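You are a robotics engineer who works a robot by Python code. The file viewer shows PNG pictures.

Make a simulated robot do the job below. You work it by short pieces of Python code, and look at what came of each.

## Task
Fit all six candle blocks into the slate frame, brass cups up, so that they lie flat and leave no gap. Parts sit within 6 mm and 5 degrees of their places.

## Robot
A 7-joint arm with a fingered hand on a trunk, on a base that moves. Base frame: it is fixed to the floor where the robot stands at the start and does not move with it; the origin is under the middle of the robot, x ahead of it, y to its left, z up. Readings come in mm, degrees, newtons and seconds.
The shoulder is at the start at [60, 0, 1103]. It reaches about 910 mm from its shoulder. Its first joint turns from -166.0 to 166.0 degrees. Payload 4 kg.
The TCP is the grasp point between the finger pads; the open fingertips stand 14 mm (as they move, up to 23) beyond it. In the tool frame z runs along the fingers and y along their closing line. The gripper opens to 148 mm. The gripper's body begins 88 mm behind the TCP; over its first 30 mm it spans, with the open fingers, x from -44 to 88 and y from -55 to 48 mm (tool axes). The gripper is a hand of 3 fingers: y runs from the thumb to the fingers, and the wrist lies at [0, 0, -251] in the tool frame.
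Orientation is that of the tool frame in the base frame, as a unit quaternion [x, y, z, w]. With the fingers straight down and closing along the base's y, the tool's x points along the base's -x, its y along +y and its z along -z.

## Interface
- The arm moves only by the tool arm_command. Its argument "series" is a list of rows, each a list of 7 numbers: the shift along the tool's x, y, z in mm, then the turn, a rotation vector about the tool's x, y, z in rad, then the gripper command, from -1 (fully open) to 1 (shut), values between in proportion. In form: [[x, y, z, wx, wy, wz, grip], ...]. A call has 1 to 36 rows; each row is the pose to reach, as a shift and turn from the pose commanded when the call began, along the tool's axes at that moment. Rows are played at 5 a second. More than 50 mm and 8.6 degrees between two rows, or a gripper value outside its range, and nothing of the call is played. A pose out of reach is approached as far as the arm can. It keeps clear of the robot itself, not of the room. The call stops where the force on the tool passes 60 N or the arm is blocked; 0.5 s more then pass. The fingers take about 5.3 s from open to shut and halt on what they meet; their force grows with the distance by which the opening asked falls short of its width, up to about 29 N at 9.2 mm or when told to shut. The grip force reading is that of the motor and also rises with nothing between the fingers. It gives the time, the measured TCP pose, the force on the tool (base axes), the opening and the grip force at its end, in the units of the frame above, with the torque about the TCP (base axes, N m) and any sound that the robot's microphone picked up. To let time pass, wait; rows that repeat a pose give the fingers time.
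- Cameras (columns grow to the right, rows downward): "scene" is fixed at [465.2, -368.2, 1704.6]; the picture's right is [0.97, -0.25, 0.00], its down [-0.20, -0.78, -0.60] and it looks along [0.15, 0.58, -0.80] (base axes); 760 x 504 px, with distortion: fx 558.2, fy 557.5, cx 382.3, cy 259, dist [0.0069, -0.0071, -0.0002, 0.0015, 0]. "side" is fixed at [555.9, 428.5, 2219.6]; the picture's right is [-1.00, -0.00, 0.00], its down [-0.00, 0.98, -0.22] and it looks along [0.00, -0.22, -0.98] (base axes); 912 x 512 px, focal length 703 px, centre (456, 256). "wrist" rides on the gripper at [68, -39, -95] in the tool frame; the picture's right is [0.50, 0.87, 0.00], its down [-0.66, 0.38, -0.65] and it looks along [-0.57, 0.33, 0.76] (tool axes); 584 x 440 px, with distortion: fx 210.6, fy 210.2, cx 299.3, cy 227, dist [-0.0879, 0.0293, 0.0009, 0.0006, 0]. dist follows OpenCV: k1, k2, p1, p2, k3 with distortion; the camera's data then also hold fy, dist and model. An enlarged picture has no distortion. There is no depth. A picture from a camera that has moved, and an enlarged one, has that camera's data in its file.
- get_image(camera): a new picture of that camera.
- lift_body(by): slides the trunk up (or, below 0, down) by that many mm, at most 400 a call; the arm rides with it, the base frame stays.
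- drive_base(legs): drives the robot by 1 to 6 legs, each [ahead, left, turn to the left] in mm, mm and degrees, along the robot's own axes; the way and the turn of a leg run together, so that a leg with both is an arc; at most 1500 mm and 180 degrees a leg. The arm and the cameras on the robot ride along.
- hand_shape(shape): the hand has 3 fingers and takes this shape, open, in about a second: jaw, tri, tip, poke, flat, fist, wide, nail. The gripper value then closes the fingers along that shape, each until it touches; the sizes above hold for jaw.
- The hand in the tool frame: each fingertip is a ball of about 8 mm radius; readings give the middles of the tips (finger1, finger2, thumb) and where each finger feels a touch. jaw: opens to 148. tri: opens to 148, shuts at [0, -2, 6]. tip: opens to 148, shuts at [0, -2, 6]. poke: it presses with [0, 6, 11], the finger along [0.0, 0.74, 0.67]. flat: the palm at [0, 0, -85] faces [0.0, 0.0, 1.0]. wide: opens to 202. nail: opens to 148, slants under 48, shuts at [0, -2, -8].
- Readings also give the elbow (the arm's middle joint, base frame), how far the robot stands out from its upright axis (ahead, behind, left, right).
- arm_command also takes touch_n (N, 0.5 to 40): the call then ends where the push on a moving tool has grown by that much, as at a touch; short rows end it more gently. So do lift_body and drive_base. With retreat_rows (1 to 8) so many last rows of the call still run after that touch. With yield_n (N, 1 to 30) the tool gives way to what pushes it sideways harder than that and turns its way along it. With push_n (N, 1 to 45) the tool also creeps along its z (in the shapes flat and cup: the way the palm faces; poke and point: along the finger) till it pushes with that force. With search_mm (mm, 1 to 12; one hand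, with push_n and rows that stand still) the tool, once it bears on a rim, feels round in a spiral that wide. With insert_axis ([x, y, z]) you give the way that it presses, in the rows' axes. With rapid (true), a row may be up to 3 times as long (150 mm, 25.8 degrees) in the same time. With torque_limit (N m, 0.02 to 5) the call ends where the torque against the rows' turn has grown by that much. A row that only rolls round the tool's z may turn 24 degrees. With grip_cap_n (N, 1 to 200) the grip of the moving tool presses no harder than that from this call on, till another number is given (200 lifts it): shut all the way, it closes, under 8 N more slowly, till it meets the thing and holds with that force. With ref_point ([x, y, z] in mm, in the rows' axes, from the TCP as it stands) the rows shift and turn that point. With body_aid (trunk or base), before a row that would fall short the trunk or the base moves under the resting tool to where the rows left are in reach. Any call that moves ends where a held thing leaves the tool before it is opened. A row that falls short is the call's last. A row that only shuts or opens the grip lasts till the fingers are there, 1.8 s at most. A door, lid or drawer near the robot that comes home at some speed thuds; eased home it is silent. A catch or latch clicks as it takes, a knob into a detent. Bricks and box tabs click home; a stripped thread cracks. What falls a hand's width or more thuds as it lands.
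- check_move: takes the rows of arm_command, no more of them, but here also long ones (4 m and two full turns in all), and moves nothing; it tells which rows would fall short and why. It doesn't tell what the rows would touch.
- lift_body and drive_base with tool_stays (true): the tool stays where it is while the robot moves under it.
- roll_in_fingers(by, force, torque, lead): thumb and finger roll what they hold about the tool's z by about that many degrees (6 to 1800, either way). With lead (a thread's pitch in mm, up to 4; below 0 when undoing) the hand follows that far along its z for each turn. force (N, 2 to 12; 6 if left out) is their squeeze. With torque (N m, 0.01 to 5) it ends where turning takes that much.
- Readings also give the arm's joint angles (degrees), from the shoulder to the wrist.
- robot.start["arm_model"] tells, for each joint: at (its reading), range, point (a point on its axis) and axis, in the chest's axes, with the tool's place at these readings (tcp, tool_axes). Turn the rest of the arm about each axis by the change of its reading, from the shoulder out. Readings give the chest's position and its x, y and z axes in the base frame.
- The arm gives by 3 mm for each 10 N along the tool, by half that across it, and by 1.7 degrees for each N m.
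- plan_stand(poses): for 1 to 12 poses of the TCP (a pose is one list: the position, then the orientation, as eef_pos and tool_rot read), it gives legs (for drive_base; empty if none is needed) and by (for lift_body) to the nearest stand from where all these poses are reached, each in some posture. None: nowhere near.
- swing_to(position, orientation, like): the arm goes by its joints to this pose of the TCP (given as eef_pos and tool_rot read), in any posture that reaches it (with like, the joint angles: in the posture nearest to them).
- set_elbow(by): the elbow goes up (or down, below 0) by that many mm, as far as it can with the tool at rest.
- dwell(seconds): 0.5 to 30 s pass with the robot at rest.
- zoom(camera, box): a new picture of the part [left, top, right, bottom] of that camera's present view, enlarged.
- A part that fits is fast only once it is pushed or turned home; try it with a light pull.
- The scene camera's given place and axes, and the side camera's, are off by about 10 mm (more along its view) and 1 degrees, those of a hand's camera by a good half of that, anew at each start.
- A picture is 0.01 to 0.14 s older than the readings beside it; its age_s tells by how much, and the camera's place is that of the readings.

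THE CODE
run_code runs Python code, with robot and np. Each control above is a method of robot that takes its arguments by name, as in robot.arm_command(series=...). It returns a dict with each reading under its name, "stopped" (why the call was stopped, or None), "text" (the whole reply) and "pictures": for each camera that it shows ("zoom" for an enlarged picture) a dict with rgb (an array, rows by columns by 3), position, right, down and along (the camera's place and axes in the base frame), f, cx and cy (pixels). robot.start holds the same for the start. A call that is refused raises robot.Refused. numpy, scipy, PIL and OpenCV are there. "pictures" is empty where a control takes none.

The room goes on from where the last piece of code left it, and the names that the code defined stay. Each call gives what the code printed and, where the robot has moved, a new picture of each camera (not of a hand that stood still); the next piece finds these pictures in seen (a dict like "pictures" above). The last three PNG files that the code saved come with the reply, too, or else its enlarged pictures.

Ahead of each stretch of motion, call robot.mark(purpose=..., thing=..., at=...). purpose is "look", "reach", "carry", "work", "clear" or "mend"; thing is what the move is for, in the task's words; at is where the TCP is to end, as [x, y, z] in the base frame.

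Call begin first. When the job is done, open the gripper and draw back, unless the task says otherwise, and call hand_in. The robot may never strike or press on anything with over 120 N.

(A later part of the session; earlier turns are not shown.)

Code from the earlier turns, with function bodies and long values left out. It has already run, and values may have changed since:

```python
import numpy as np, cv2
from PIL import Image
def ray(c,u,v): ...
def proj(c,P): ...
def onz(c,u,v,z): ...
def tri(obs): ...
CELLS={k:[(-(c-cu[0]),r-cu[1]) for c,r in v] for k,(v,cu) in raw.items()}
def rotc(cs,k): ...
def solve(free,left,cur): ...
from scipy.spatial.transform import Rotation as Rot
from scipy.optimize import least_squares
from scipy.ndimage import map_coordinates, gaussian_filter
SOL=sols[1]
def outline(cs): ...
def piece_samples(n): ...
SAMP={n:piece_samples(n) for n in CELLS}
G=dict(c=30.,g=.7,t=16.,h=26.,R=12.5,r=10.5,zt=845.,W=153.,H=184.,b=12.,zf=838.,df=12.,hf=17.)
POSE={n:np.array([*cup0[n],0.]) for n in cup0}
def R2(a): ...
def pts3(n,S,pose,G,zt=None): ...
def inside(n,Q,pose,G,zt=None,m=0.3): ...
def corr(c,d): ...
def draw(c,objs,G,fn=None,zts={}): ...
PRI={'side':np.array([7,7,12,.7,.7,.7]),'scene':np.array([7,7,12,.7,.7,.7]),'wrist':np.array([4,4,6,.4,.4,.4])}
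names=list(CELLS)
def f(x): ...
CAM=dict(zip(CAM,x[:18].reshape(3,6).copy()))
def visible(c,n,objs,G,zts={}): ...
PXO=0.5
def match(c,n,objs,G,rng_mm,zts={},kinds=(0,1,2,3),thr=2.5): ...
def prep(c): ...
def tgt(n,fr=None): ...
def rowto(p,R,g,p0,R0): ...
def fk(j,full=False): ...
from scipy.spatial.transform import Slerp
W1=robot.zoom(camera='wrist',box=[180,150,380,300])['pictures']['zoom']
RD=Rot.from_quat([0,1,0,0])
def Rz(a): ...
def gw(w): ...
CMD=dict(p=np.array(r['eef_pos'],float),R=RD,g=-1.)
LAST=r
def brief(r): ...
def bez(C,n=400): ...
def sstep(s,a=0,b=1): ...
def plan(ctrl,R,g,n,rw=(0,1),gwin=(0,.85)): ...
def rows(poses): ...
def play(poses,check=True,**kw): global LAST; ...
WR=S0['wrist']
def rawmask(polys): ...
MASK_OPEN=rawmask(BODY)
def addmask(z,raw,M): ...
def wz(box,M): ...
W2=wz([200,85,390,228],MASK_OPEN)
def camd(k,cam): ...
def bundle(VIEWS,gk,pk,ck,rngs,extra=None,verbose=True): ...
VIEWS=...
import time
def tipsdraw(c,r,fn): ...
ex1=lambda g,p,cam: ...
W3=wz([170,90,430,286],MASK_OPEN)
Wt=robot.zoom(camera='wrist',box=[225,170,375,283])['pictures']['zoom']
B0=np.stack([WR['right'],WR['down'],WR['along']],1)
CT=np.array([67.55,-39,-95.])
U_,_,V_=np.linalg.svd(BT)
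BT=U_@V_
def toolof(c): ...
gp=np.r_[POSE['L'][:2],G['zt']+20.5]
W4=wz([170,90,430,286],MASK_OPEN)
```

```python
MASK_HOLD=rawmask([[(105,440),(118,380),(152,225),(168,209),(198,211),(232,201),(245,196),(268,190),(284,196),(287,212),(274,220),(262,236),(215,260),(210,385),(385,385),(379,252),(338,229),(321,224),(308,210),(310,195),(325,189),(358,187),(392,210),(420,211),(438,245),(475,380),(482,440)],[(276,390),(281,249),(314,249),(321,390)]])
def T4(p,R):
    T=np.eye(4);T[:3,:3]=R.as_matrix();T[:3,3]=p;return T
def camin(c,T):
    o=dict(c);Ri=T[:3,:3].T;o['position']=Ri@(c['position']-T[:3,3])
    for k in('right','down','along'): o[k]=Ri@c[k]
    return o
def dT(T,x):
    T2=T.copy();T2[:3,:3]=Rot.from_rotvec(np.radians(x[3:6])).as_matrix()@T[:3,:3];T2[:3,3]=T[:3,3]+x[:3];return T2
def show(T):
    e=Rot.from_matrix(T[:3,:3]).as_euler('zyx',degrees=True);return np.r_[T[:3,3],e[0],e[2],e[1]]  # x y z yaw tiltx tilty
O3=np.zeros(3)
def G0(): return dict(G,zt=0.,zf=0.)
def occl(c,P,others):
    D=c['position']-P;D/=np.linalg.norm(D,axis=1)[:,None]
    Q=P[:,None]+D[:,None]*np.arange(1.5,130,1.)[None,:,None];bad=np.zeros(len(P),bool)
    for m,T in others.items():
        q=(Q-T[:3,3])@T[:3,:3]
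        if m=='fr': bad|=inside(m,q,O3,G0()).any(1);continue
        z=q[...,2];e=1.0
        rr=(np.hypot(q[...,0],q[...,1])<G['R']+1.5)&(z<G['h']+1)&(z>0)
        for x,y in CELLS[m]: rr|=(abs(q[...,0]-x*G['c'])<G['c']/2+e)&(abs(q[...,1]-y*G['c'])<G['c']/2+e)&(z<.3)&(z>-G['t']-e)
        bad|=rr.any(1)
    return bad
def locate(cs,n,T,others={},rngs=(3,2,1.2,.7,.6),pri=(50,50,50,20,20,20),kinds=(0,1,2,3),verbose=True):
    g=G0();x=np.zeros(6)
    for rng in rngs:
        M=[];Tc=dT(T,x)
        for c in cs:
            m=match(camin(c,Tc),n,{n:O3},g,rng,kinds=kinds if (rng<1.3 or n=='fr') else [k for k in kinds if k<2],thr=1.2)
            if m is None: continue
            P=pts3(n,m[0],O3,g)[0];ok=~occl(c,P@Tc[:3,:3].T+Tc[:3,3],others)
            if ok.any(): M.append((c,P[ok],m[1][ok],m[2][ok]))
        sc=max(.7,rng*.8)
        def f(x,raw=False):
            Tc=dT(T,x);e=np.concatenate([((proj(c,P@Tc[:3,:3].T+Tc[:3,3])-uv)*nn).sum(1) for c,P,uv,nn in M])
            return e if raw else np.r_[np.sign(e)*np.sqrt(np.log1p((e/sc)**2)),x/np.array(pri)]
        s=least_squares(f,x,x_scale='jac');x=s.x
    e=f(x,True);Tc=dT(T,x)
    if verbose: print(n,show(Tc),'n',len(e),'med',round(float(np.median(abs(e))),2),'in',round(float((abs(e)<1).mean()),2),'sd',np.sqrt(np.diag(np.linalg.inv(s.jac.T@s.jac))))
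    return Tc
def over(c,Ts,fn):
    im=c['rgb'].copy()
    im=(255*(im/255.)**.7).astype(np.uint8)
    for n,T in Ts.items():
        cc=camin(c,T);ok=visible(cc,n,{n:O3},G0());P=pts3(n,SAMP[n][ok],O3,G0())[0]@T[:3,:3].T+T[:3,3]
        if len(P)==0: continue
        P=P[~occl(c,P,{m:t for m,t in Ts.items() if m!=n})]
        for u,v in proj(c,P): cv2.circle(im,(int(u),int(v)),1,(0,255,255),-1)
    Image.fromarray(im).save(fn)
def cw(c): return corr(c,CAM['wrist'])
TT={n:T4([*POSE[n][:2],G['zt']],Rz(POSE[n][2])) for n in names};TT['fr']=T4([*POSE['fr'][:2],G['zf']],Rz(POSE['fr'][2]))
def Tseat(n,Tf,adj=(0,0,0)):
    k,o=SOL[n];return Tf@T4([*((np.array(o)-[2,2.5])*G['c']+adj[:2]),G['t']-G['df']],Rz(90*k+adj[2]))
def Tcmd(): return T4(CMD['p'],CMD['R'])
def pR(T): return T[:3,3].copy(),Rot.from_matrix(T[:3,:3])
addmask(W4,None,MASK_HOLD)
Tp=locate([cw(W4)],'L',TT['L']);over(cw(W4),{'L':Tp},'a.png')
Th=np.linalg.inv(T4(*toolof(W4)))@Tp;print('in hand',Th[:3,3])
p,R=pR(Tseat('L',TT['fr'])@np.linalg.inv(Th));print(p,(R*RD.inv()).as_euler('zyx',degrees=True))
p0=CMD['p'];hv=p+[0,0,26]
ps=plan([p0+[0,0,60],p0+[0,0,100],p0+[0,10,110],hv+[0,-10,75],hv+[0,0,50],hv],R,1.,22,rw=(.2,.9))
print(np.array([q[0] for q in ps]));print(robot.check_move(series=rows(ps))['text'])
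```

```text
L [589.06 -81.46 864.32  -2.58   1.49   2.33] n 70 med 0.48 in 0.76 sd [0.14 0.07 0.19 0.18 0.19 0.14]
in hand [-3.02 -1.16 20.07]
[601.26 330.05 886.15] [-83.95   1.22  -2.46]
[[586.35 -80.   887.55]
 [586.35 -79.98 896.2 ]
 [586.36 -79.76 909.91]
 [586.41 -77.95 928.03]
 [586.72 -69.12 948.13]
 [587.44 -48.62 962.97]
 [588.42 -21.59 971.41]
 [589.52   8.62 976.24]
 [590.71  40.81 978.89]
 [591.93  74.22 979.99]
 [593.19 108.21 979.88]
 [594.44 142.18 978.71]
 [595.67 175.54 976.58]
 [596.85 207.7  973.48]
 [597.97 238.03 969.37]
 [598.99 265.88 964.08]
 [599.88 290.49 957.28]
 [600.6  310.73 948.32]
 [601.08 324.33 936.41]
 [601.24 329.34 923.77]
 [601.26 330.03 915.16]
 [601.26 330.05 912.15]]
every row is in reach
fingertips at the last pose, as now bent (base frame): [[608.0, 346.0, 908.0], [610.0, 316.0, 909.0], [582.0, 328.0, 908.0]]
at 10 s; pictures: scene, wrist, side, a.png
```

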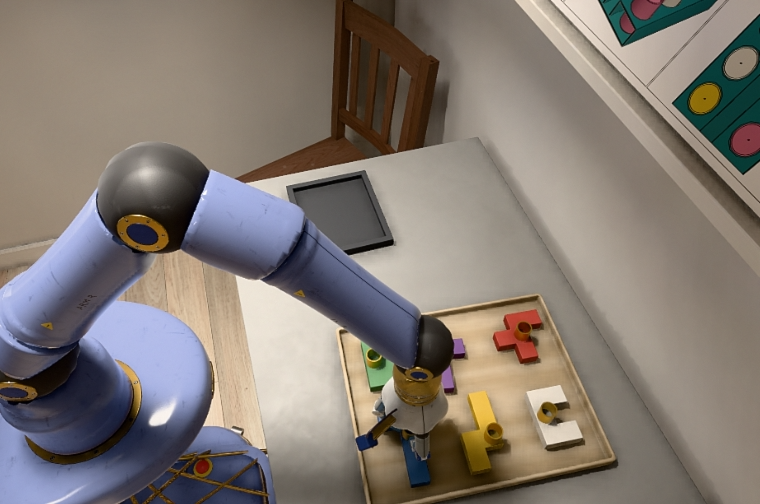

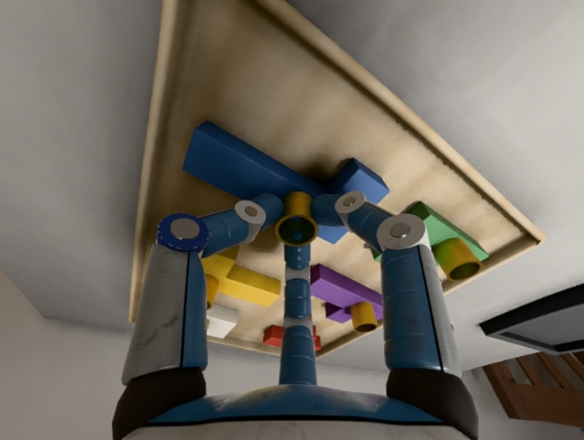

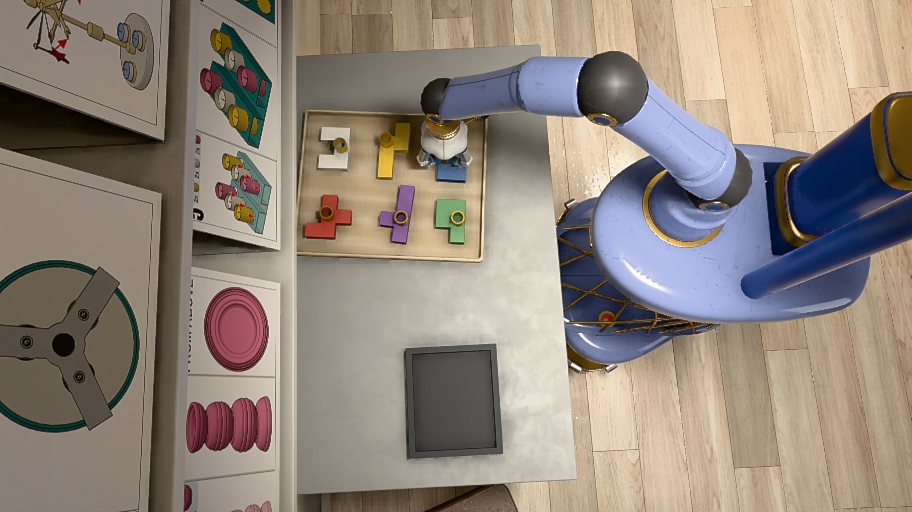

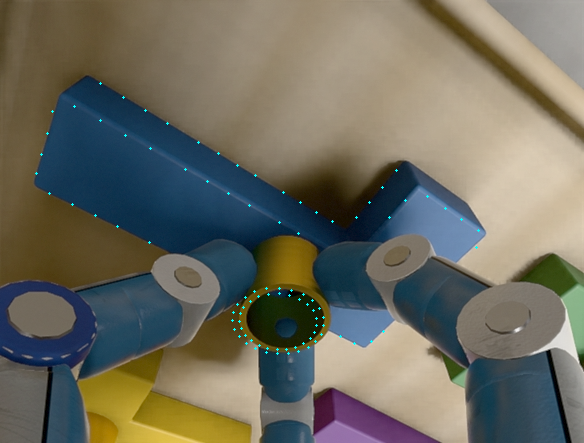

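```python
def piece_samples(n):
    out=[]
    for (a,b),nn in outline(CELLS[n]).items():
        for t in np.linspace(.1,.9,7):
            p=np.array(a)*(1-t)+np.array(b)*t
            out.append([0,*p,*nn]); out.append([1,*p,*nn])
    for a in np.arange(0,360,10):
        d=[np.cos(np.radians(a)),np.sin(np.radians(a))]
        out.append([2,0,0,*d]); out.append([3,0,0,*d])
    return np.array(out)
for n in CELLS: SAMP[n]=piece_samples(n)
def gam(c):
    if 'gx' not in c:
        s=gaussian_filter(255*(c['rgb'].astype(np.float32)/255)**.7,(1.,1.,0));c['gy'],c['gx']=np.gradient(s,axis=(0,1))
        c['sm']=gaussian_filter(255*(c['rgb'].astype(np.float32)/255)**.8,(.8,.8,0))
    return c
def scorer(cs,n,T,others):
    D=[]
    for c in cs:
        ok=visible(camin(c,T),n,{n:O3},G0());P,N=pts3(n,SAMP[n][ok],O3,G0())
        if len(P)==0: continue
        k=~occl(c,P@T[:3,:3].T+T[:3,3],others);D.append((gam(c),P[k],(P+.2*np.c_[-N[:,1],N[:,0],N[:,2]])[k]))
    def sc(Tc):
        tot=[]
        for c,P,P2 in D:
            uv=proj(c,P@Tc[:3,:3].T+Tc[:3,3]);t=proj(c,P2@Tc[:3,:3].T+Tc[:3,3])-uv;t/=np.linalg.norm(t,axis=1)[:,None]
            m=(uv-PXO).astype(np.float32)[None]
            if m.shape[1]==0: continue
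            gx=cv2.remap(c['gx'],m,None,cv2.INTER_LINEAR)[0];gy=cv2.remap(c['gy'],m,None,cv2.INTER_LINEAR)[0]
            tot.append(np.log1p(np.linalg.norm(gx*t[:,1:]-gy*t[:,:1],axis=1)/1.5))
        return np.concatenate(tot).mean()
    return sc
from scipy.optimize import differential_evolution
def find(cs,n,T,others={},b=(3,3,2,2,2,3),verbose=True,**kw):
    sc=scorer(cs,n,T,others);b=np.array(b,float)
    s=differential_evolution(lambda x:-sc(dT(T,x*b)),[(-1,1)]*6,popsize=20,maxiter=80,tol=1e-3,seed=0,polish=False,strategy='rand1bin',recombination=.9,mutation=(.4,.8))
    if verbose: print('  coarse',s.x*b,round(-s.fun,3))
    return locate(cs,n,dT(T,s.x*b),others,rngs=(.8,.6,.5),verbose=verbose,**kw)
t0=time.time()
Tp3=find([cw(W3)],'L',TT['L'])
Tp=find([cw(W4)],'L',TT['L']);over(cw(W4),{'L':Tp},'a.png');print(time.time()-t0)
Th=np.linalg.inv(T4(*toolof(W4)))@Tp;print('in hand',Th[:3,3])
```

```text
coarse [ 2.03 -0.26  0.3   0.05  0.03  0.12] 2.623
L [588.46 -80.26 864.25  -1.83  -0.01  -0.09] n 130 med 0.23 in 0.95 sd [0.08 0.04 0.1  0.09 0.11 0.09]
  coarse [ 2.1  -0.87  0.26  0.1  -0.93 -1.69] 2.658
L [588.46 -80.86 864.3   -3.45   0.17  -0.87] n 146 med 0.22 in 0.97 sd [0.08 0.04 0.1  0.1  0.11 0.09]
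1.1916184425354004
in hand [-2.42 -0.56 20.1 ]
at 10 s; pictures: a.png
```

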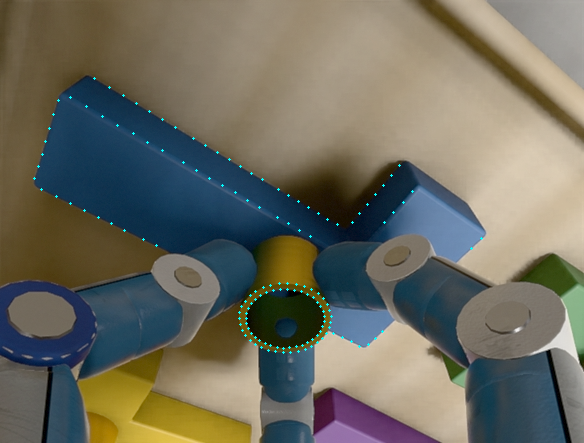

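```python
VIEWS=[v for v in VIEWS if v[0]!='w_3']
CAM['wrist'][:3]+=BT.T@np.array([2.2,0,0]);print(CAM['wrist'])
Tp=find([cw(W4)],'L',TT['L'])
Th=np.linalg.inv(T4(*toolof(W4)))@Tp;print('in hand',Th[:3,3])
p,R=pR(Tseat('L',TT['fr'])@np.linalg.inv(Th));print(p,(R*RD.inv()).as_euler('zyx',degrees=True))
p0=CMD['p'];hv=p+[0,0,24]
ps=plan([p0+[0,0,60],p0+[0,0,100],p0+[0,10,105],hv+[0,-10,60],hv+[0,0,50],hv],R,1.,22,rw=(.2,.9))
robot.mark(purpose='carry',thing='blue L candle block',at=[float(v) for v in p])
r=play(ps)
```

```text
[ 1.1  -3.81 -4.32 -0.34 -0.02  0.24]
  coarse [-0.04 -0.81  0.18  0.15 -0.86 -1.65] 2.67
L [586.26 -80.86 864.3   -3.45   0.17  -0.87] n 146 med 0.22 in 0.97 sd [0.08 0.04 0.1  0.1  0.11 0.09]
in hand [-0.22 -0.56 20.1 ]
[600.62 326.06 886.35] [-83.08   0.26   0.85]
t 14.4 stop None pos [600.8, 326.3, 909.9] err [ 0.18  0.24 -0.45] [0.17 0.21 0.14] F [-1.2, -0.9, 0.4] T [0.06, 0.01, 0.0] w 28.8 15.3
  j [-44.6, 47.1, -22.2, 79.7, 20.6, 57.1, 10.4] elbow [331.7, 220.2, 1307.9] chest [69.7, 39.7, 1103.4] tips [[14.8, 9.2, 4.1], [-15.2, 9.1, 3.8], [-0.2, -18.2, 4.4]]
   ['touch: [[9.8, 7.1, 4.1], [-9.8, 6.3, 4.0], [1.5, -12.9, 4.4]]', "joints allow a turn about the tool's z of: [180.0, -230.0]"]
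at 14 s; pictures: scene, wrist, side
```

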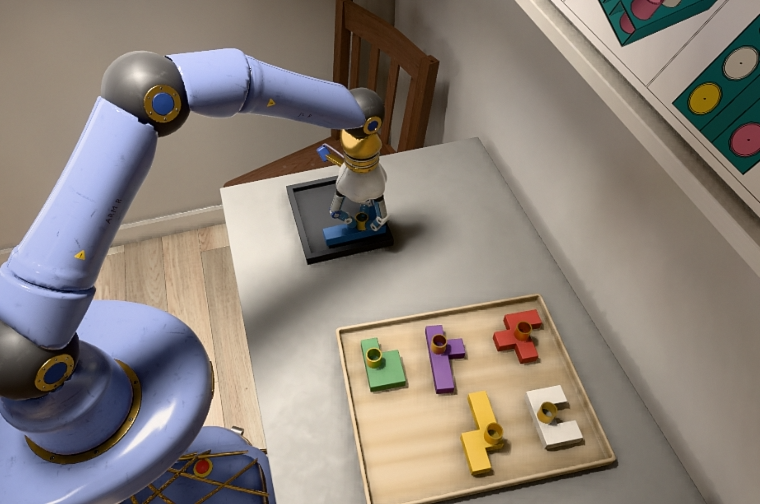

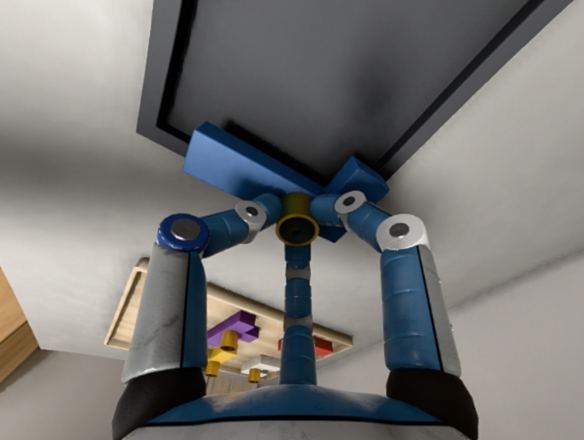

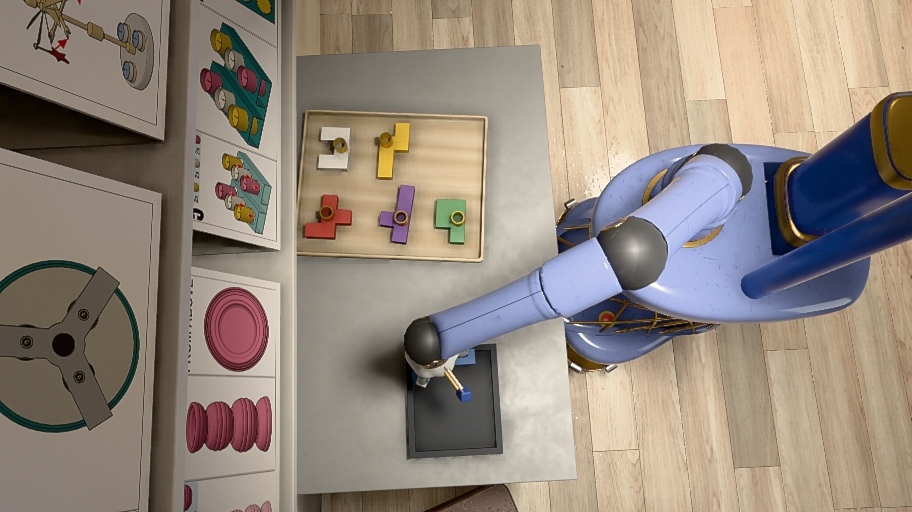

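```python
W5=wz([170,90,430,286],MASK_HOLD);W5a=wz([100,0,340,181],MASK_HOLD);W5b=wz([330,0,584,192],MASK_HOLD)
C5=prep(robot.zoom(camera='scene',box=[270,170,410,275])['pictures']['zoom']);D5=prep(robot.zoom(camera='side',box=[395,338,511,464])['pictures']['zoom'])
def cs_(c): return corr(c,CAM['scene'])
def cd_(c): return corr(c,CAM['side'])
Tt=T4(*toolof(W5));print(show(Tt@T4(O3,RD.inv())),show(Tcmd()@T4(O3,RD.inv())))
Tp=find([cw(W5)],'L',Tt@Th)
Tf=find([cw(W5a),cw(W5b)],'fr',TT['fr'],{'L':Tp},b=(3,3,3,.5,.5,1),pri=(5,5,5,.15,.15,.5))
print('frame prior',show(TT['fr']))
def rel(n,Tp,Tf,adj=(0,0,0)):
    A=np.linalg.inv(Tf)@Tp;B=Tseat(n,np.eye(4),adj)
    return np.r_[A[:3,3]-B[:3,3],np.degrees(Rot.from_matrix(A[:3,:3]@B[:3,:3].T).as_rotvec())]
print('wrist rel',rel('L',Tp,Tf))
Tp2=find([cs_(C5),cd_(D5)],'L',TT['fr']@np.linalg.inv(Tf)@Tp,b=(2,2,2,1,1,1))
print('fixed rel',rel('L',Tp2,TT['fr']))
over(cw(W5a),{'L':Tp,'fr':Tf},'a.png');over(cw(W5b),{'L':Tp,'fr':Tf},'b.png');over(cs_(C5),{'L':Tp2,'fr':TT['fr']},'c.png')
```

```text
[600.75 326.05 909.32 -82.89   1.1    0.49] [600.62 326.06 910.35 -83.08   0.85   0.26]
  coarse [ 0.04  0.26 -0.23  0.31  0.64  0.55] 3.008
L [600.12 326.36 888.95 -85.78   0.5    0.78] n 147 med 0.18 in 0.99 sd [0.04 0.07 0.1  0.1  0.1  0.09]
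  coarse [-0.54  1.5  -0.26  0.39 -0.49  0.06] 2.755
fr [565.23 400.5  858.69   3.49   0.23  -0.46] n 57 med 0.11 in 1.0 sd [0.12 0.21 0.14 0.11 0.13 0.08]
frame prior [565.67 398.71 858.99   3.49  -0.     0.  ]
wrist rel [ 0.73 -1.42 23.01  0.34  1.21  0.73]
  coarse [-0.34 -0.58  0.32 -0.05 -1.   -0.37] 2.128
L [600.41 324.04 889.59 -86.11   0.22   0.23] n 244 med 0.26 in 0.88 sd [0.04 0.07 0.09 0.12 0.1  0.08]
fixed rel [ 0.29 -2.05 23.33  0.23  0.22  0.39]
at 14 s; pictures: a.png, b.png, c.png
```

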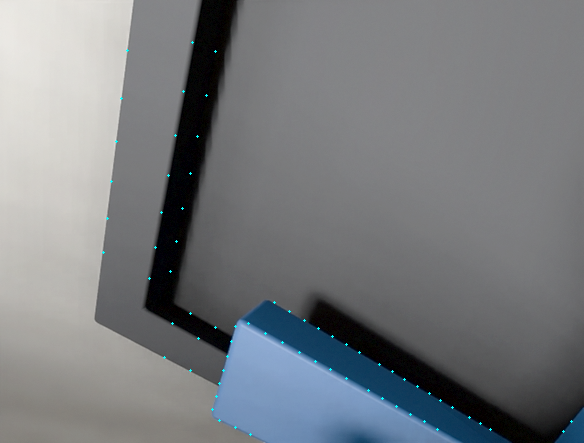

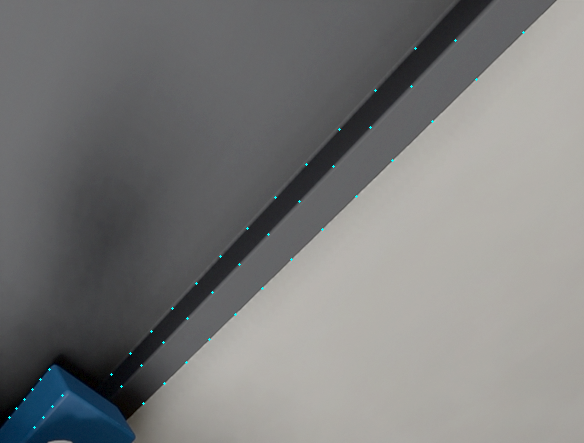

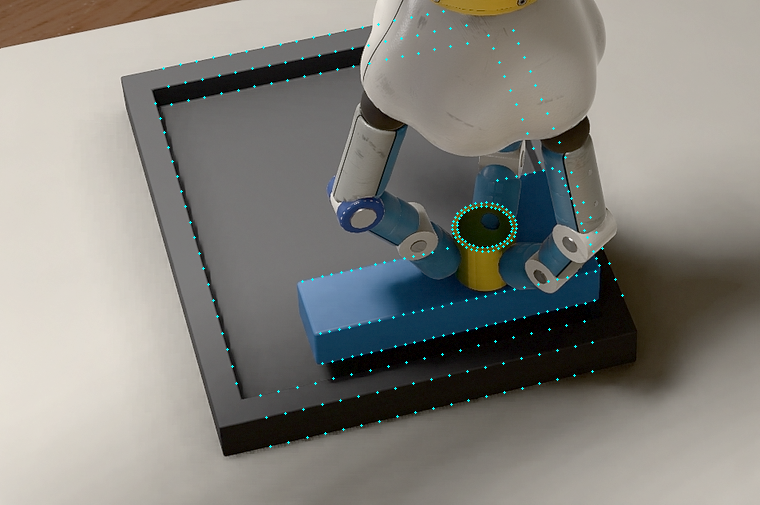

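```python
fs=[]
for nn in [(1,0),(-1,0),(0,1),(0,-1)]:
    for t in np.linspace(-.97,.97,49):
        p=np.array(nn)+t*np.array([-nn[1],nn[0]])
        for k in range(4):
            fs.append([k,*(np.array(nn)+t*(1.12 if k%2 else 1)*np.array([-nn[1],nn[0]])),*nn])
SAMP['fr']=np.array(fs)
G['rho']=.8;G['rhof']=.2
def pts3v(n,S,g,campos):
    P,N=pts3(n,S,O3,dict(g,zt=0.,zf=0.));k=S[:,0]
    if n=='fr': rho=g['rhof']*((k==0)|(k==1));N=N*np.where(k==0,-1,1)[:,None];sg=np.ones(len(k))
    else: rho=g['rho']*(k<2);sg=np.where(k==1,-1.,1.)
    D=campos-P;a=(D*N).sum(1);b=D[:,2]*sg;h=np.hypot(a,b);a/=h;b/=h
    sil=a*b<0;mn=np.where(sil,abs(b),.707);mz=np.where(sil,abs(a),.707)
    P=P+N*(rho*(mn-1))[:,None];P[:,2]+=sg*rho*(mz-1)
    w=np.ones(len(k)) if n=='fr' else np.where((k==0)&~sil,.5,1.)
    if n=='fr': w[k>=2]=.5
    return P,w
# general joint fit. OBS: (camera key, picture, object, pose key, occluding pose keys, weight); PS: pose key -> (object, T)
PS={n:TT[n].copy() for n in TT}
def oname(k): return k.split('@')[0]
def joint(OBS,gk,pk,ck,rngs=(.8,.6),extra=None,verbose=True,sdk=()):
    pk=dict(pk);ck=list(ck)
    for o in OBS:
        if o[0].startswith('w_'):
            CAM.setdefault(o[0],np.zeros(6));PRI[o[0]]=np.array([.7,.7,.7,.15,.15,.15])
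            if o[0] not in ck: ck.append(o[0])
    for rng in rngs:
        M=[]
        for k,c,key,occ,w in OBS:
            n=oname(key);cc=corr(gam(c),camd(k,CAM));T=PS[key]
            m=match(camin(cc,T),n,{n:O3},dict(G0(),g=G['g']+.25*G['rho']),rng,thr=1.5)
            if m is None: continue
            P=pts3(n,m[0],O3,G0())[0];ok=~occl(cc,P@T[:3,:3].T+T[:3,3],{oname(q):PS[q] for q in occ if q!=key})
            if ok.sum()>2: M.append((k,c,key,w,m[0][ok],m[1][ok],m[2][ok]))
        def un(x):
            g=dict(G);g.update(zip(gk,x[:len(gk)]));i=len(gk)
            p=dict(PS);p.update({k:dT(PS[k],d) for k,d in zip(pk,x[i:i+6*len(pk)].reshape(-1,6))});i+=6*len(pk)
            cam=dict(CAM);cam.update(zip(ck,x[i:].reshape(-1,6)));return g,p,cam
        def one(m,g,p,cam):
            k,c,key,w,S,uv,nn=m;ci=camin(corr(c,camd(k,cam)),p[key]);P,ww=pts3v(oname(key),S,g,ci['position'])
            return ((proj(ci,P)-uv)*nn).sum(1),ww*w
        def pri(g,p,cam):
            r=[cam[k]/PRI[k] for k in ck]
            for k,mode in pk.items():
                T=p[k]
                if mode in('tray','flat','seat'): r.append(np.degrees(T[:2,2])/.01)
                if mode=='tray': r.append([(T[2,3]-g['zt'])/.01])
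                if mode=='seat': r.append([(T[2,3]-p['fr'][2,3]-g['t']+g['df'])/.3])
            if extra: r.append(extra(g,p,cam))
            return np.concatenate(r) if r else np.zeros(0)
        x=np.r_[[G[k] for k in gk],np.zeros(6*len(pk)),np.ravel([CAM[k] for k in ck])]
        own=['*']*len(gk)+[k for k in pk for _ in range(6)]+[k for k in ck for _ in range(6)]
        for it in range(5):
            u=un(x);E=[one(m,*u) for m in M];pr=pri(*u);e=np.concatenate([a for a,b in E]);w=np.concatenate([b for a,b in E])
            off=np.r_[0,np.cumsum([len(a) for a,b in E])];J=np.zeros((len(e)+len(pr),len(x)))
            for j in range(len(x)):
                x2=x.copy();x2[j]+=1e-4;u2=un(x2);o=own[j]
                for i,m in enumerate(M):
                    if o=='*' or o==m[0] or o==m[2] or (o=='wrist' and m[0].startswith('w_')): J[off[i]:off[i+1],j]=(one(m,*u2)[0]-E[i][0])/1e-4
                J[len(e):,j]=(pri(*u2)-pr)/1e-4
            dx=np.zeros(len(x));r0=np.r_[e,pr]
            for _ in range(5):
                W=np.r_[w*.7/np.sqrt(1+((e+J[:len(e)]@dx)/.6)**2),np.ones(len(pr))];A=J*W[:,None];H=A.T@A+1e-4*np.eye(len(x));dx=-np.linalg.solve(H,A.T@(W*r0))
            x=x+dx
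            if abs(dx).max()<.01: break
        g,p,cam=un(x);res=[one(m,g,p,cam)[0] for m in M];G.update(g);PS.update(p);CAM.update(cam)
    sd=np.sqrt(np.diag(np.linalg.inv(H)))
    if verbose: print([(m[0],m[2],len(e),round(float(np.median(abs(e))),2)) for m,e in zip(M,res)])
    if gk: print({k:round(float(v),2) for k,v in G.items()},sd[:len(gk)])
    for i,k in enumerate(pk): print(k,show(PS[k]),'sd',sd[len(gk)+6*i:len(gk)+6*i+6])
    print({k:CAM[k] for k in ck})
def initcam(k,c,Tobs,Ttrue):
    # station correction that makes the object seen at Tobs lie at Ttrue
    cc=cw(c);A=Ttrue@np.linalg.inv(Tobs);B=np.stack([c['right'],c['down'],c['along']],1)
    B2=A[:3,:3]@np.stack([cc['right'],cc['down'],cc['along']],1);p=A[:3,:3]@cc['position']+A[:3,3]
    CAM[k]=np.r_[B.T@(p-c['position']),np.degrees(Rot.from_matrix(B.T@B2).as_rotvec())]-CAM['wrist']
def polymask(c,polys):
    m=np.zeros(c['rgb'].shape[:2],np.uint8)
    for p in polys: cv2.fillPoly(m,[np.array(p,np.int32)],1)
    c['mask']=m>0;return c
def handmask(c,cc,Tt,r=None):
    m=np.zeros(c['rgb'].shape[:2],np.uint8);sp=[]
    def seg(a,b,ra,rb=None):
        for t in np.linspace(0,1,14): sp.append((np.array(a)*(1-t)+np.array(b)*t,ra*(1-t)+(rb or ra)*t))
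    for a in (30,150,270):
        d=np.array([np.cos(np.radians(a)),np.sin(np.radians(a)),0]);z=np.array([0,0,1.])
        seg(20*d+3*z,54*d-26*z,10.5,14);seg(54*d-26*z,36*d-90*z,14)
    seg([0,0,-112],[0,0,-140],50,42);seg([0,0,-140],[0,0,-251],42);seg([30,-18,-140],CT,12,18)
    sp=[(Tt[:3,:3]@p+Tt[:3,3],q) for p,q in sp]
    if r is not None: seg(Tt[:3,:3]@[0,0,-251]+Tt[:3,3],r['elbow'],42,62)
    for p,q in sp:
        u,v=proj(cc,p)[0];cv2.circle(m,(int(u),int(v)),int(q*cc['f']/((p-cc['position'])@cc['along']))+2,1,-1)
    c['mask']=m>0;return c
handmask(C5,cs_(C5),Tt,LAST);handmask(D5,cd_(D5),Tt,LAST)
# the tray model moves with the mount correction of the first stations
for k in ('w_0','w_1','w_2'): CAM[k][:3]-=BT.T@np.array([2.2,0,0])
Tp3=find([cw(W3)],'L',TT['L']);initcam('w_3',W3,Tp3,TT['L'])
initcam('w_5',W5,Tf,TT['fr']);PS['L@5']=TT['fr']@np.linalg.inv(Tf)@Tp
OBS=[(k,c,n,ns if len(ns)>1 else [],w*(.6 if n=='fr' else .75)) for k,c,ns,w in VIEWS for n in ns]
OBS+=[('w_3',W3,'L',[],.75),('w_5',W5,'L@5',[],1),('w_5',W5a,'fr',['L@5'],1),('w_5',W5b,'fr',['L@5'],1),('scene',C5,'L@5',[],1),('scene',C5,'fr',['L@5'],.5),('side',D5,'L@5',[],1),('side',D5,'fr',['L@5'],.5)]
GK=['c','g','t','h','R','r','zt','W','H','b','df','hf','rho','rhof']
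PK={n:'tray' for n in names};PK['fr']='flat';PK['L@5']='free'
Tt5=Tt
def ex2(g,p,cam):
    c=(np.linalg.inv(Tt5)@p['L@5']@[0,0,16,1])[:2]
    return np.r_[(cam['wrist'][:3]-[0,-3,-3])/[1,1.5,1.5],c/.8]
t0=time.time();joint(OBS,GK,PK,['side','scene','wrist'],extra=ex2);print(time.time()-t0)
print('rel',rel('L',PS['L@5'],PS['fr']))
```

```text
coarse [-0.17 -0.25  0.28  0.08 -0.    0.1 ] 2.616
L [586.26 -80.26 864.25  -1.83  -0.01  -0.09] n 130 med 0.23 in 0.95 sd [0.08 0.04 0.1  0.09 0.11 0.09]
[('side', 'L', 145, 0.18), ('side', 'P', 149, 0.17), ('side', 'Y', 128, 0.2), ('side', 'F', 137, 0.15), ('side', 'U', 150, 0.16), ('side', 'N', 132, 0.18), ('scene', 'L', 130, 0.17), ('scene', 'P', 134, 0.16), ('scene', 'Y', 138, 0.18), ('scene', 'F', 183, 0.12), ('scene', 'U', 173, 0.14), ('scene', 'N', 155, 0.15), ('side', 'fr', 195, 0.15), ('scene', 'fr', 441, 0.13), ('w_0', 'U', 144, 0.46), ('w_0', 'N', 162, 0.36), ('w_0', 'L', 171, 0.23), ('w_0', 'F', 145, 0.36), ('w_0', 'Y', 119, 0.18), ('w_0', 'P', 156, 0.27), ('w_1', 'U', 145, 0.53), ('w_1', 'N', 159, 0.32), ('w_1', 'L', 166, 0.18), ('w_1', 'F', 143, 0.27), ('w_1', 'Y', 175, 0.21), ('w_1', 'P', 159, 0.23), ('w_1', 'fr', 290, 0.12), ('w_2', 'L', 159, 0.12), ('w_2', 'P', 29, 0.26), ('w_2', 'Y', 165, 0.25), ('w_2', 'N', 90, 0.27), ('w_2', 'U', 76, 0.42), ('w_2', 'fr', 360, 0.16), ('w_3', 'L', 130, 0.19), ('w_5', 'L@5', 147, 0.16), ('w_5', 'fr', 61, 0.11), ('w_5', 'fr', 92, 0.11), ('scene', 'L@5', 92, 0.18), ('scene', 'fr', 281, 0.13), ('side', 'L@5', 8, 0.56), ('side', 'fr', 135, 0.15)]
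{'c': 29.93, 'g': 0.78, 't': 18.42, 'h': 24.82, 'R': 12.72, 'r': 10.82, 'zt': 863.19, 'W': 151.14, 'H': 181.3, 'b': 11.59, 'zf': 858.99, 'df': 11.23, 'hf': 18.86, 'rho': -0.25, 'rhof': -0.23} [0.06 0.09 0.29 0.15 0.03 0.03 1.51 0.38 0.46 0.22 0.24 0.31 0.38 0.43]
U [ 799.16 -101.64  863.19   -1.81    0.     -0.  ] sd [0.7  0.66 1.51 0.01 0.01 0.17]
N [ 706.91 -113.7   863.19   -1.81   -0.      0.  ] sd [0.68 0.63 1.51 0.01 0.01 0.15]
L [586.21 -79.92 863.19  -1.84  -0.     0.  ] sd [0.65 0.6  1.51 0.01 0.01 0.13]
F [818.64  42.39 863.19  -1.84  -0.     0.  ] sd [0.59 0.58 1.51 0.01 0.01 0.17]
Y [671.8   50.88 863.19  -7.51  -0.     0.  ] sd [0.53 0.5  1.51 0.01 0.01 0.16]
P [560.39  50.62 863.19  -1.89   0.     0.  ] sd [0.56 0.53 1.51 0.01 0.01 0.19]
fr [565.74 400.33 858.14   3.46  -0.    -0.  ] sd [0.7  0.7  1.52 0.01 0.01 0.11]
L@5 [600.39 325.59 888.51 -85.71   0.4    0.76] sd [0.59 0.59 1.51 0.2  0.13 0.17]
{'side': array([-1.89,  2.86,  6.89,  0.06, -0.24, -0.42]), 'scene': array([-0.  ,  2.82,  1.5 ,  1.04,  0.07, -0.86]), 'wrist': array([ 0.63, -3.22, -3.66, -0.32, -0.03,  0.25]), 'w_0': array([-0.14,  0.48,  0.07, -0.11, -0.07,  0.03]), 'w_1': array([ 0.22, -0.13, -0.29, -0.03,  0.04,  0.03]), 'w_2': array([-0.69,  0.55,  0.54,  0.02, -0.02, -0.02]), 'w_3': array([ 0.67, -0.86, -0.23,  0.08,  0.06,  0.05]), 'w_5': array([ 0.27, -0.17, -0.28, -0.01, -0.01, -0.06])}
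1.9694323539733887
rel [ 0.15 -1.86 23.18  0.45  0.73  0.83]
at 14 s; pictures: none, as the robot has not moved
```

```python
G['rho']=.3;G['rhof']=0.
GK=['c','g','t','h','R','r','zt','W','H','b','df','hf']
joint(OBS,GK,PK,['side','scene','wrist'],rngs=(.6,),extra=ex2,verbose=False)
print('rel',rel('L',PS['L@5'],PS['fr']))
def lower(n,key,press=.8,adj=(0,0,0),touch=4):
    Tg=Tseat(n,PS['fr'],adj)@np.linalg.inv(PS[key])@Tcmd();p,R=pR(Tg);p[2]-=press
    p0=CMD['p'].copy();dz=p0[2]-p[2];sl=Slerp([0,1],Rot.concatenate([CMD['R'],R]));N=int(np.ceil(dz/3.3))+1;ps=[]
    for t in np.arange(1,N+1)/N:
        a=float(sstep(t,0,2.5/N));q=p0+(p-p0)*a;q[2]=p0[2]-dz*sstep(t);ps.append((q,sl(a),1.))
    print('goal',p,'from',p0)
    return ps,p
ps,p=lower('L','L@5')
robot.mark(purpose='carry',thing='blue L candle block',at=[float(v) for v in p])
r=play(ps,touch_n=4)
```

```text
{'c': 29.93, 'g': 0.68, 't': 18.82, 'h': 24.65, 'R': 12.72, 'r': 10.82, 'zt': 863.35, 'W': 151.02, 'H': 181.13, 'b': 11.7, 'zf': 858.99, 'df': 11.21, 'hf': 18.88, 'rho': 0.3, 'rhof': 0.0} [0.06 0.04 0.15 0.1  0.03 0.03 1.5  0.3  0.37 0.07 0.24 0.31]
U [ 799.23 -101.66  863.35   -1.81    0.     -0.  ] sd [0.7  0.66 1.5  0.01 0.01 0.17]
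N [ 706.96 -113.72  863.35   -1.78   -0.      0.  ] sd [0.68 0.63 1.5  0.01 0.01 0.15]
L [586.23 -79.95 863.35  -1.83  -0.     0.  ] sd [0.65 0.6  1.5  0.01 0.01 0.13]
F [818.68  42.37 863.35  -1.83   0.     0.  ] sd [0.59 0.58 1.5  0.01 0.01 0.17]
Y [671.81  50.85 863.35  -7.51  -0.     0.  ] sd [0.53 0.5  1.5  0.01 0.01 0.16]
P [560.39  50.58 863.35  -1.88   0.     0.  ] sd [0.56 0.53 1.5  0.01 0.01 0.19]
fr [565.69 400.27 858.1    3.47  -0.    -0.  ] sd [0.7  0.7  1.52 0.01 0.01 0.11]
L@5 [600.4  325.58 888.56 -85.72   0.38   0.75] sd [0.59 0.59 1.51 0.2  0.13 0.17]
{'side': array([-0.86,  2.31,  6.92,  0.04, -0.28, -0.42]), 'scene': array([-0.02,  2.55,  1.49,  1.03,  0.07, -0.87]), 'wrist': array([ 0.63, -3.21, -3.64, -0.31, -0.03,  0.24]), 'w_0': array([-0.13,  0.49,  0.07, -0.12, -0.07,  0.04]), 'w_1': array([ 0.24, -0.13, -0.28, -0.04,  0.03,  0.03]), 'w_2': array([-0.7 ,  0.58,  0.49,  0.03, -0.02, -0.02]), 'w_3': array([ 0.65, -0.85, -0.24,  0.09,  0.05,  0.05]), 'w_5': array([ 0.28, -0.23, -0.22, -0.01, -0.  , -0.07])}
rel [ 0.19 -1.82 22.86  0.43  0.73  0.81]
goal [600.04 328.01 886.68] from [600.62 326.06 910.35]
t 16.5 stop None pos [598.7, 328.6, 885.9] err [-1.34  0.59 -0.78] [-0.04  0.12  0.05] F [-0.1, 0.7, 1.0] T [0.01, -0.02, 0.01] w 28.9 15.2
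  j [-45.3, 48.9, -22.0, 80.9, 20.7, 53.6, 11.6] elbow [333.6, 229.7, 1298.9] chest [69.6, 39.7, 1103.4] tips [[14.8, 9.2, 4.1], [-13.7, 9.3, 4.1], [-0.2, -18.2, 4.4]]
   ['touch: [[9.6, 7.7, 3.9], [-10.3, 6.6, 3.9], [0.8, -13.5, 4.4]]', "joints allow a turn about the tool's z of: [180.0, -230.0]"]
at 16 s; pictures: scene, wrist, side
```

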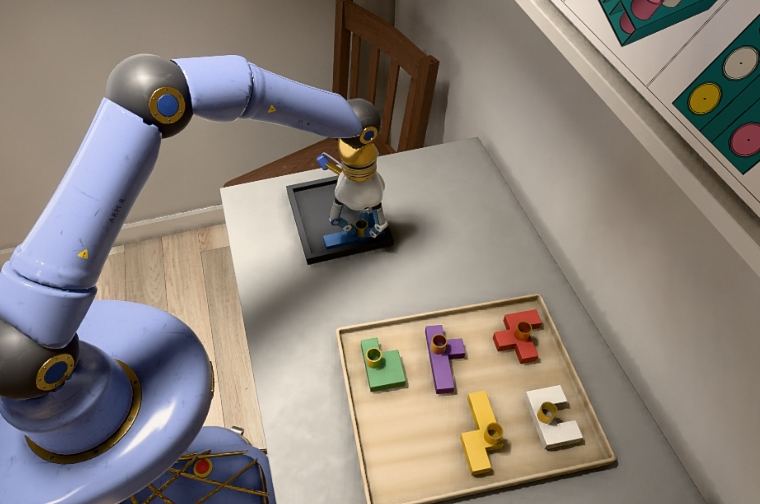

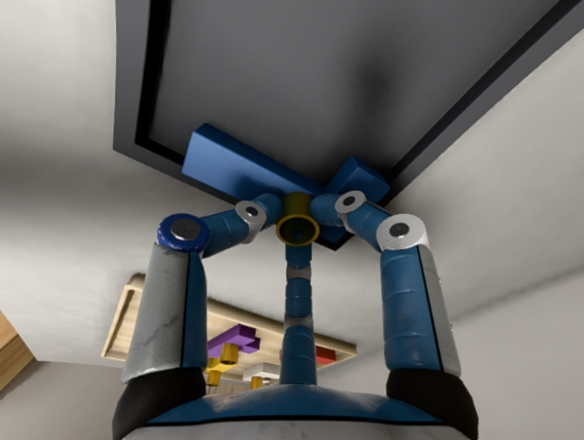

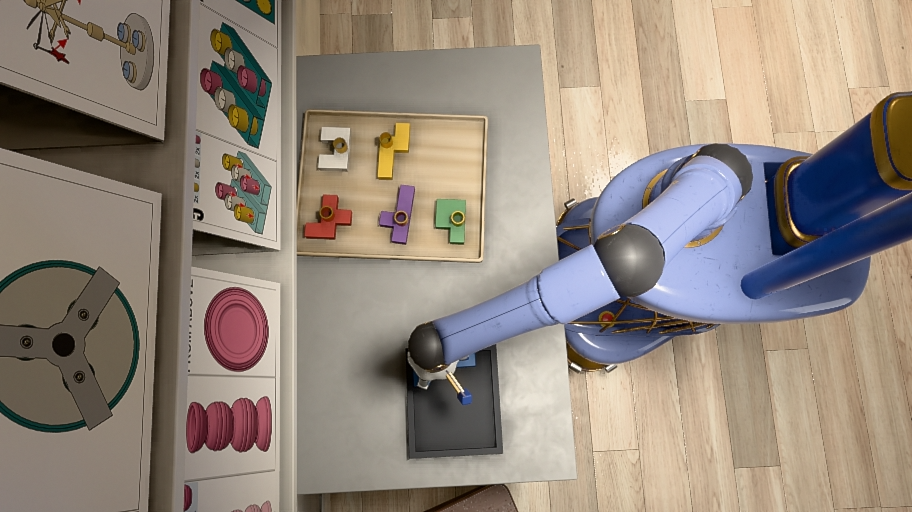

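```python
PLACED=[]
HELD={'Th':Th}
def measure(n,tag,b=(2,2,2,2,2,2),free_placed=True):
    key=f'{n}@{tag}';k=f'w_{tag}'
    Wc=wz([165,95,435,298],MASK_HOLD);Wa=wz([0,0,310,234],MASK_HOLD);Wb=wz([274,0,584,234],MASK_HOLD);Wd=wz([90,150,510,400],MASK_HOLD)
    C=prep(robot.zoom(camera='scene',box=[270,165,410,270])['pictures']['zoom']);D=prep(robot.zoom(camera='side',box=[395,338,511,464])['pictures']['zoom'])
    Tt=T4(*toolof(Wc));handmask(C,cs_(C),Tt,LAST);handmask(D,cd_(D),Tt,LAST)
    Tp=find([cw(Wc)],n,Tt@HELD['Th'],b=b)
    oth={oname(q):PS[q] for q in PLACED};oth[n]=Tp
    Tf=find([cw(Wa),cw(Wb),cw(Wd)],'fr',PS['fr'],oth,b=(3,3,3,.3,.3,.6),pri=(5,5,5,.15,.15,.5))
    print('wrist rel',rel(n,Tp,Tf));HELD['Th']=np.linalg.inv(Tt)@Tp
    initcam(k,Wc,Tf,PS['fr']);PS[key]=PS['fr']@np.linalg.inv(Tf)@Tp
    al=PLACED+[key,'fr'];O=[(k,Wc,key,al,1),('scene',C,key,al,.7),('side',D,key,al,.7)]
    for q in PLACED+['fr']:
        O+=[(k,Wa,q,al,.8),(k,Wb,q,al,.8),(k,Wd,q,al,.6),('scene',C,q,al,.6),('side',D,q,al,.6)]
    pk={key:'free','fr':'flat'};pk.update({q:'seat' for q in PLACED});old={q:PS[q].copy() for q in PLACED+['fr']}
    def ex(g,p,cam): return np.concatenate([np.r_[(p[q][:3,3]-old[q][:3,3])/.5,np.degrees(Rot.from_matrix(p[q][:3,:3]@old[q][:3,:3].T).as_rotvec()[2])/.4] for q in old])
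    joint(O,[],pk,[],rngs=(1.,.6,.5),extra=ex)
    for q in PLACED+[key]: print('REL',q,rel(oname(q),PS[q],PS['fr']))
    Ts={oname(q):PS[q] for q in al}
    over(corr(Wc,camd(k,CAM)),Ts,'a.png');over(cs_(C),Ts,'b.png');over(cd_(D),Ts,'c.png')
    return key,O
key,O6=measure('L',6)
```

```text
coarse [ 0.4  -0.92 -0.6   0.26  0.8   1.44] 2.863
L [599.84 327.21 867.09 -85.66  -0.23   0.05] n 148 med 0.2 in 1.0 sd [0.04 0.08 0.1  0.11 0.1  0.09]
  coarse [-0.02 -0.44  1.18  0.08  0.07  0.07] 2.831
fr [565.68 399.67 859.18   3.48   0.03   0.  ] n 257 med 0.15 in 1.0 sd [0.09 0.11 0.06 0.06 0.09 0.04]
wrist rel [-0.23  0.43  0.35 -0.26  0.07  0.86]
[('w_6', 'L@6', 148, 0.22), ('scene', 'L@6', 58, 0.12), ('side', 'L@6', 7, 0.2), ('w_6', 'fr', 74, 0.15), ('w_6', 'fr', 83, 0.14), ('w_6', 'fr', 98, 0.14), ('scene', 'fr', 269, 0.19), ('side', 'fr', 134, 0.18)]
L@6 [599.74 327.71 866.06 -85.67  -0.1    0.09] sd [0.14 0.23 0.24 0.23 0.18 0.19]
fr [565.65 400.28 858.16   3.48  -0.    -0.  ] sd [0.09 0.14 0.2  0.01 0.01 0.07]
{'w_6': array([ 0.15, -0.89,  0.55,  0.06,  0.02,  0.04])}
REL L@6 [-0.32  0.33  0.3  -0.1   0.1   0.85]
at 16 s; pictures: a.png, b.png, c.png
```

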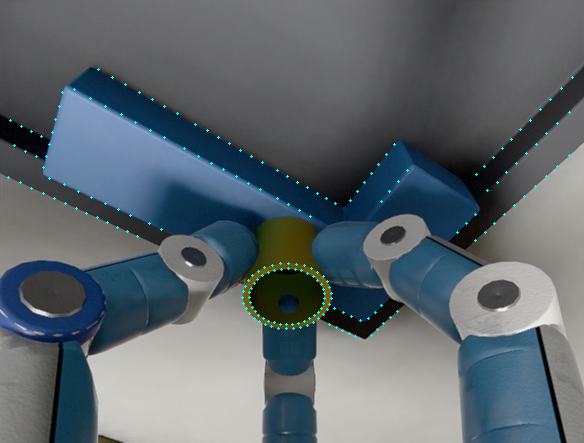

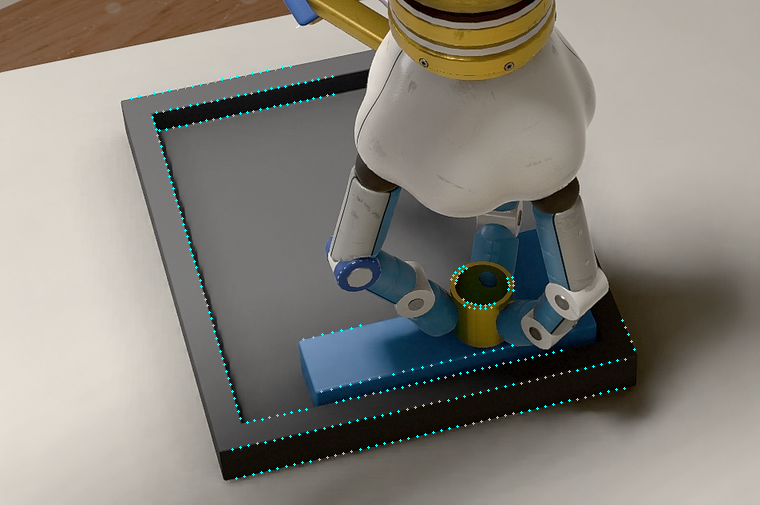

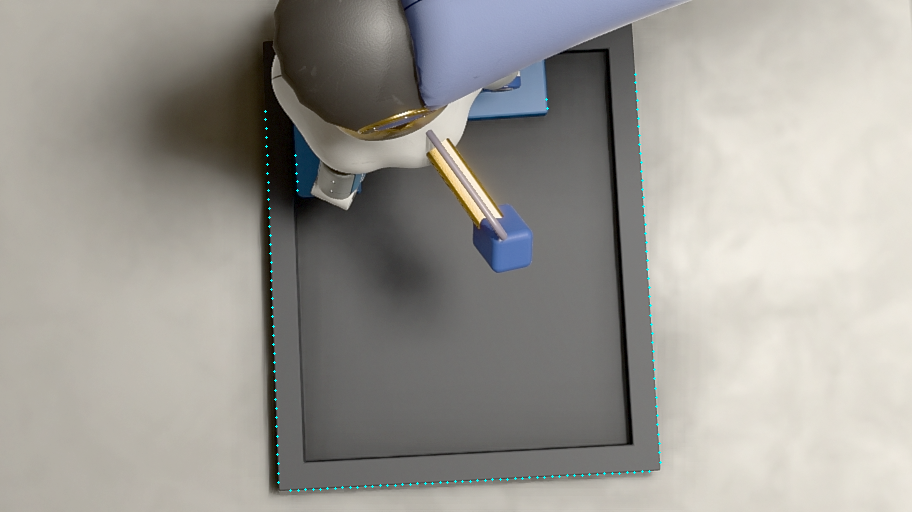

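```python
def square(n,key,adj=(0,0,0),gain=1.):
    e=rel(n,PS[key],PS['fr'],adj)*gain;d=PS['fr'][:3,:3]@np.r_[-e[:2],0]
    return CMD['p']+d,Rz(-e[5])*CMD['R']
def fl(v): return [float(a) for a in v]
NAME={'L':'blue L candle block','Y':'purple Y candle block','N':'yellow N candle block','F':'red F candle block','U':'white U candle block','P':'green P candle block'}
p,R=square('L',key,(.15,-.15,0))
robot.mark(purpose='carry',thing=NAME['L'],at=fl(p))
r=play([(p,R,1.)])
robot.mark(purpose='clear',thing=NAME['L'],at=fl(p))
r=play([(p,R,gw(42))])
def gpos(n): return PS[n][:3,3]+[0,0,20.5]
def travel(hv,R,g,n=20,up=55,down=35,rw=(.2,.9)):
    p0=CMD['p'];d=hv-p0;d[2]=0;d/=np.linalg.norm(d)
    return plan([p0+[0,0,up*.8],p0+[0,0,up*1.3],p0+[0,0,up*1.4]+10*d,hv+[0,0,down*1.2]-10*d,hv+[0,0,down],hv],R,g,n,rw=rw)
hv=gpos('Y')+[0,0,30]
ps=travel(hv,Rz(-7.5)*RD,gw(42),18)
print(np.array([q[0] for q in ps]))
assert 'touch' not in r or not r['touch'] or all(t is None for t in r['touch'])
robot.mark(purpose='reach',thing=NAME['Y'],at=fl(gpos('Y')))
r=play(ps)
```

```text
t 16.9 stop None pos [598.7, 328.7, 886.0] err [-1.83  1.14 -0.68] [-0.11  0.04 -0.  ] F [-0.1, -0.4, 0.5] T [0.03, -0.01, -0.01] w 28.8 15.3
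  j [-45.5, 48.9, -22.2, 80.9, 20.9, 53.6, 12.6] elbow [330.7, 225.2, 1300.0] chest [69.6, 39.7, 1103.4] tips [[14.8, 9.2, 4.1], [-13.7, 9.3, 4.1], [-0.2, -18.2, 4.4]]
   ['touch: [[9.9, 6.8, 3.9], [-9.5, 7.7, 4.6], [0.3, -12.7, 3.8]]', "joints allow a turn about the tool's z of: [180.0, -230.0]"]
t 18.2 stop None pos [598.8, 328.8, 885.6] err [-1.73  1.24 -1.08] [-0.11  0.04 -0.  ] F [0.7, -0.7, 0.2] T [0.0, 0.02, -0.01] w 42.9 0.1
  j [-45.4, 49.0, -22.2, 80.8, 20.9, 53.6, 12.6] elbow [330.7, 225.2, 1300.0] chest [69.7, 39.8, 1103.3] tips [[23.2, 13.3, 4.3], [-23.6, 15.4, 5.5], [-0.9, -28.3, 5.0]]
   ['mean force: [-0.16, -0.34, 0.68]', "joints allow a turn about the tool's z of: [180.0, -230.0]"]
[[600.53 327.56 889.77]
 [600.54 327.52 898.58]
 [600.7  326.91 912.35]
 [601.98 321.93 929.51]
 [606.15 305.73 942.71]
 [612.03 282.93 949.32]
 [618.62 257.34 952.63]
 [625.61 230.2  954.14]
 [632.79 202.33 954.42]
 [639.96 174.47 953.75]
 [646.96 147.33 952.25]
 [653.58 121.63 949.93]
 [659.63  98.12 946.66]
 [664.91  77.63 942.11]
 [669.09  61.42 935.44]
 [671.39  52.46 925.55]
 [671.79  50.9  916.94]
 [671.81  50.85 913.85]]
Traceback (most recent call last):
  File "code22", line 21, in <module>
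    r=play(ps)
  File "code9", line 37, in play
    r=robot.arm_command(series=rs,**kw);LAST=r
Refused: row 9 steps farther than a row can; nothing moved
at 18 s; pictures: scene, wrist, side
```

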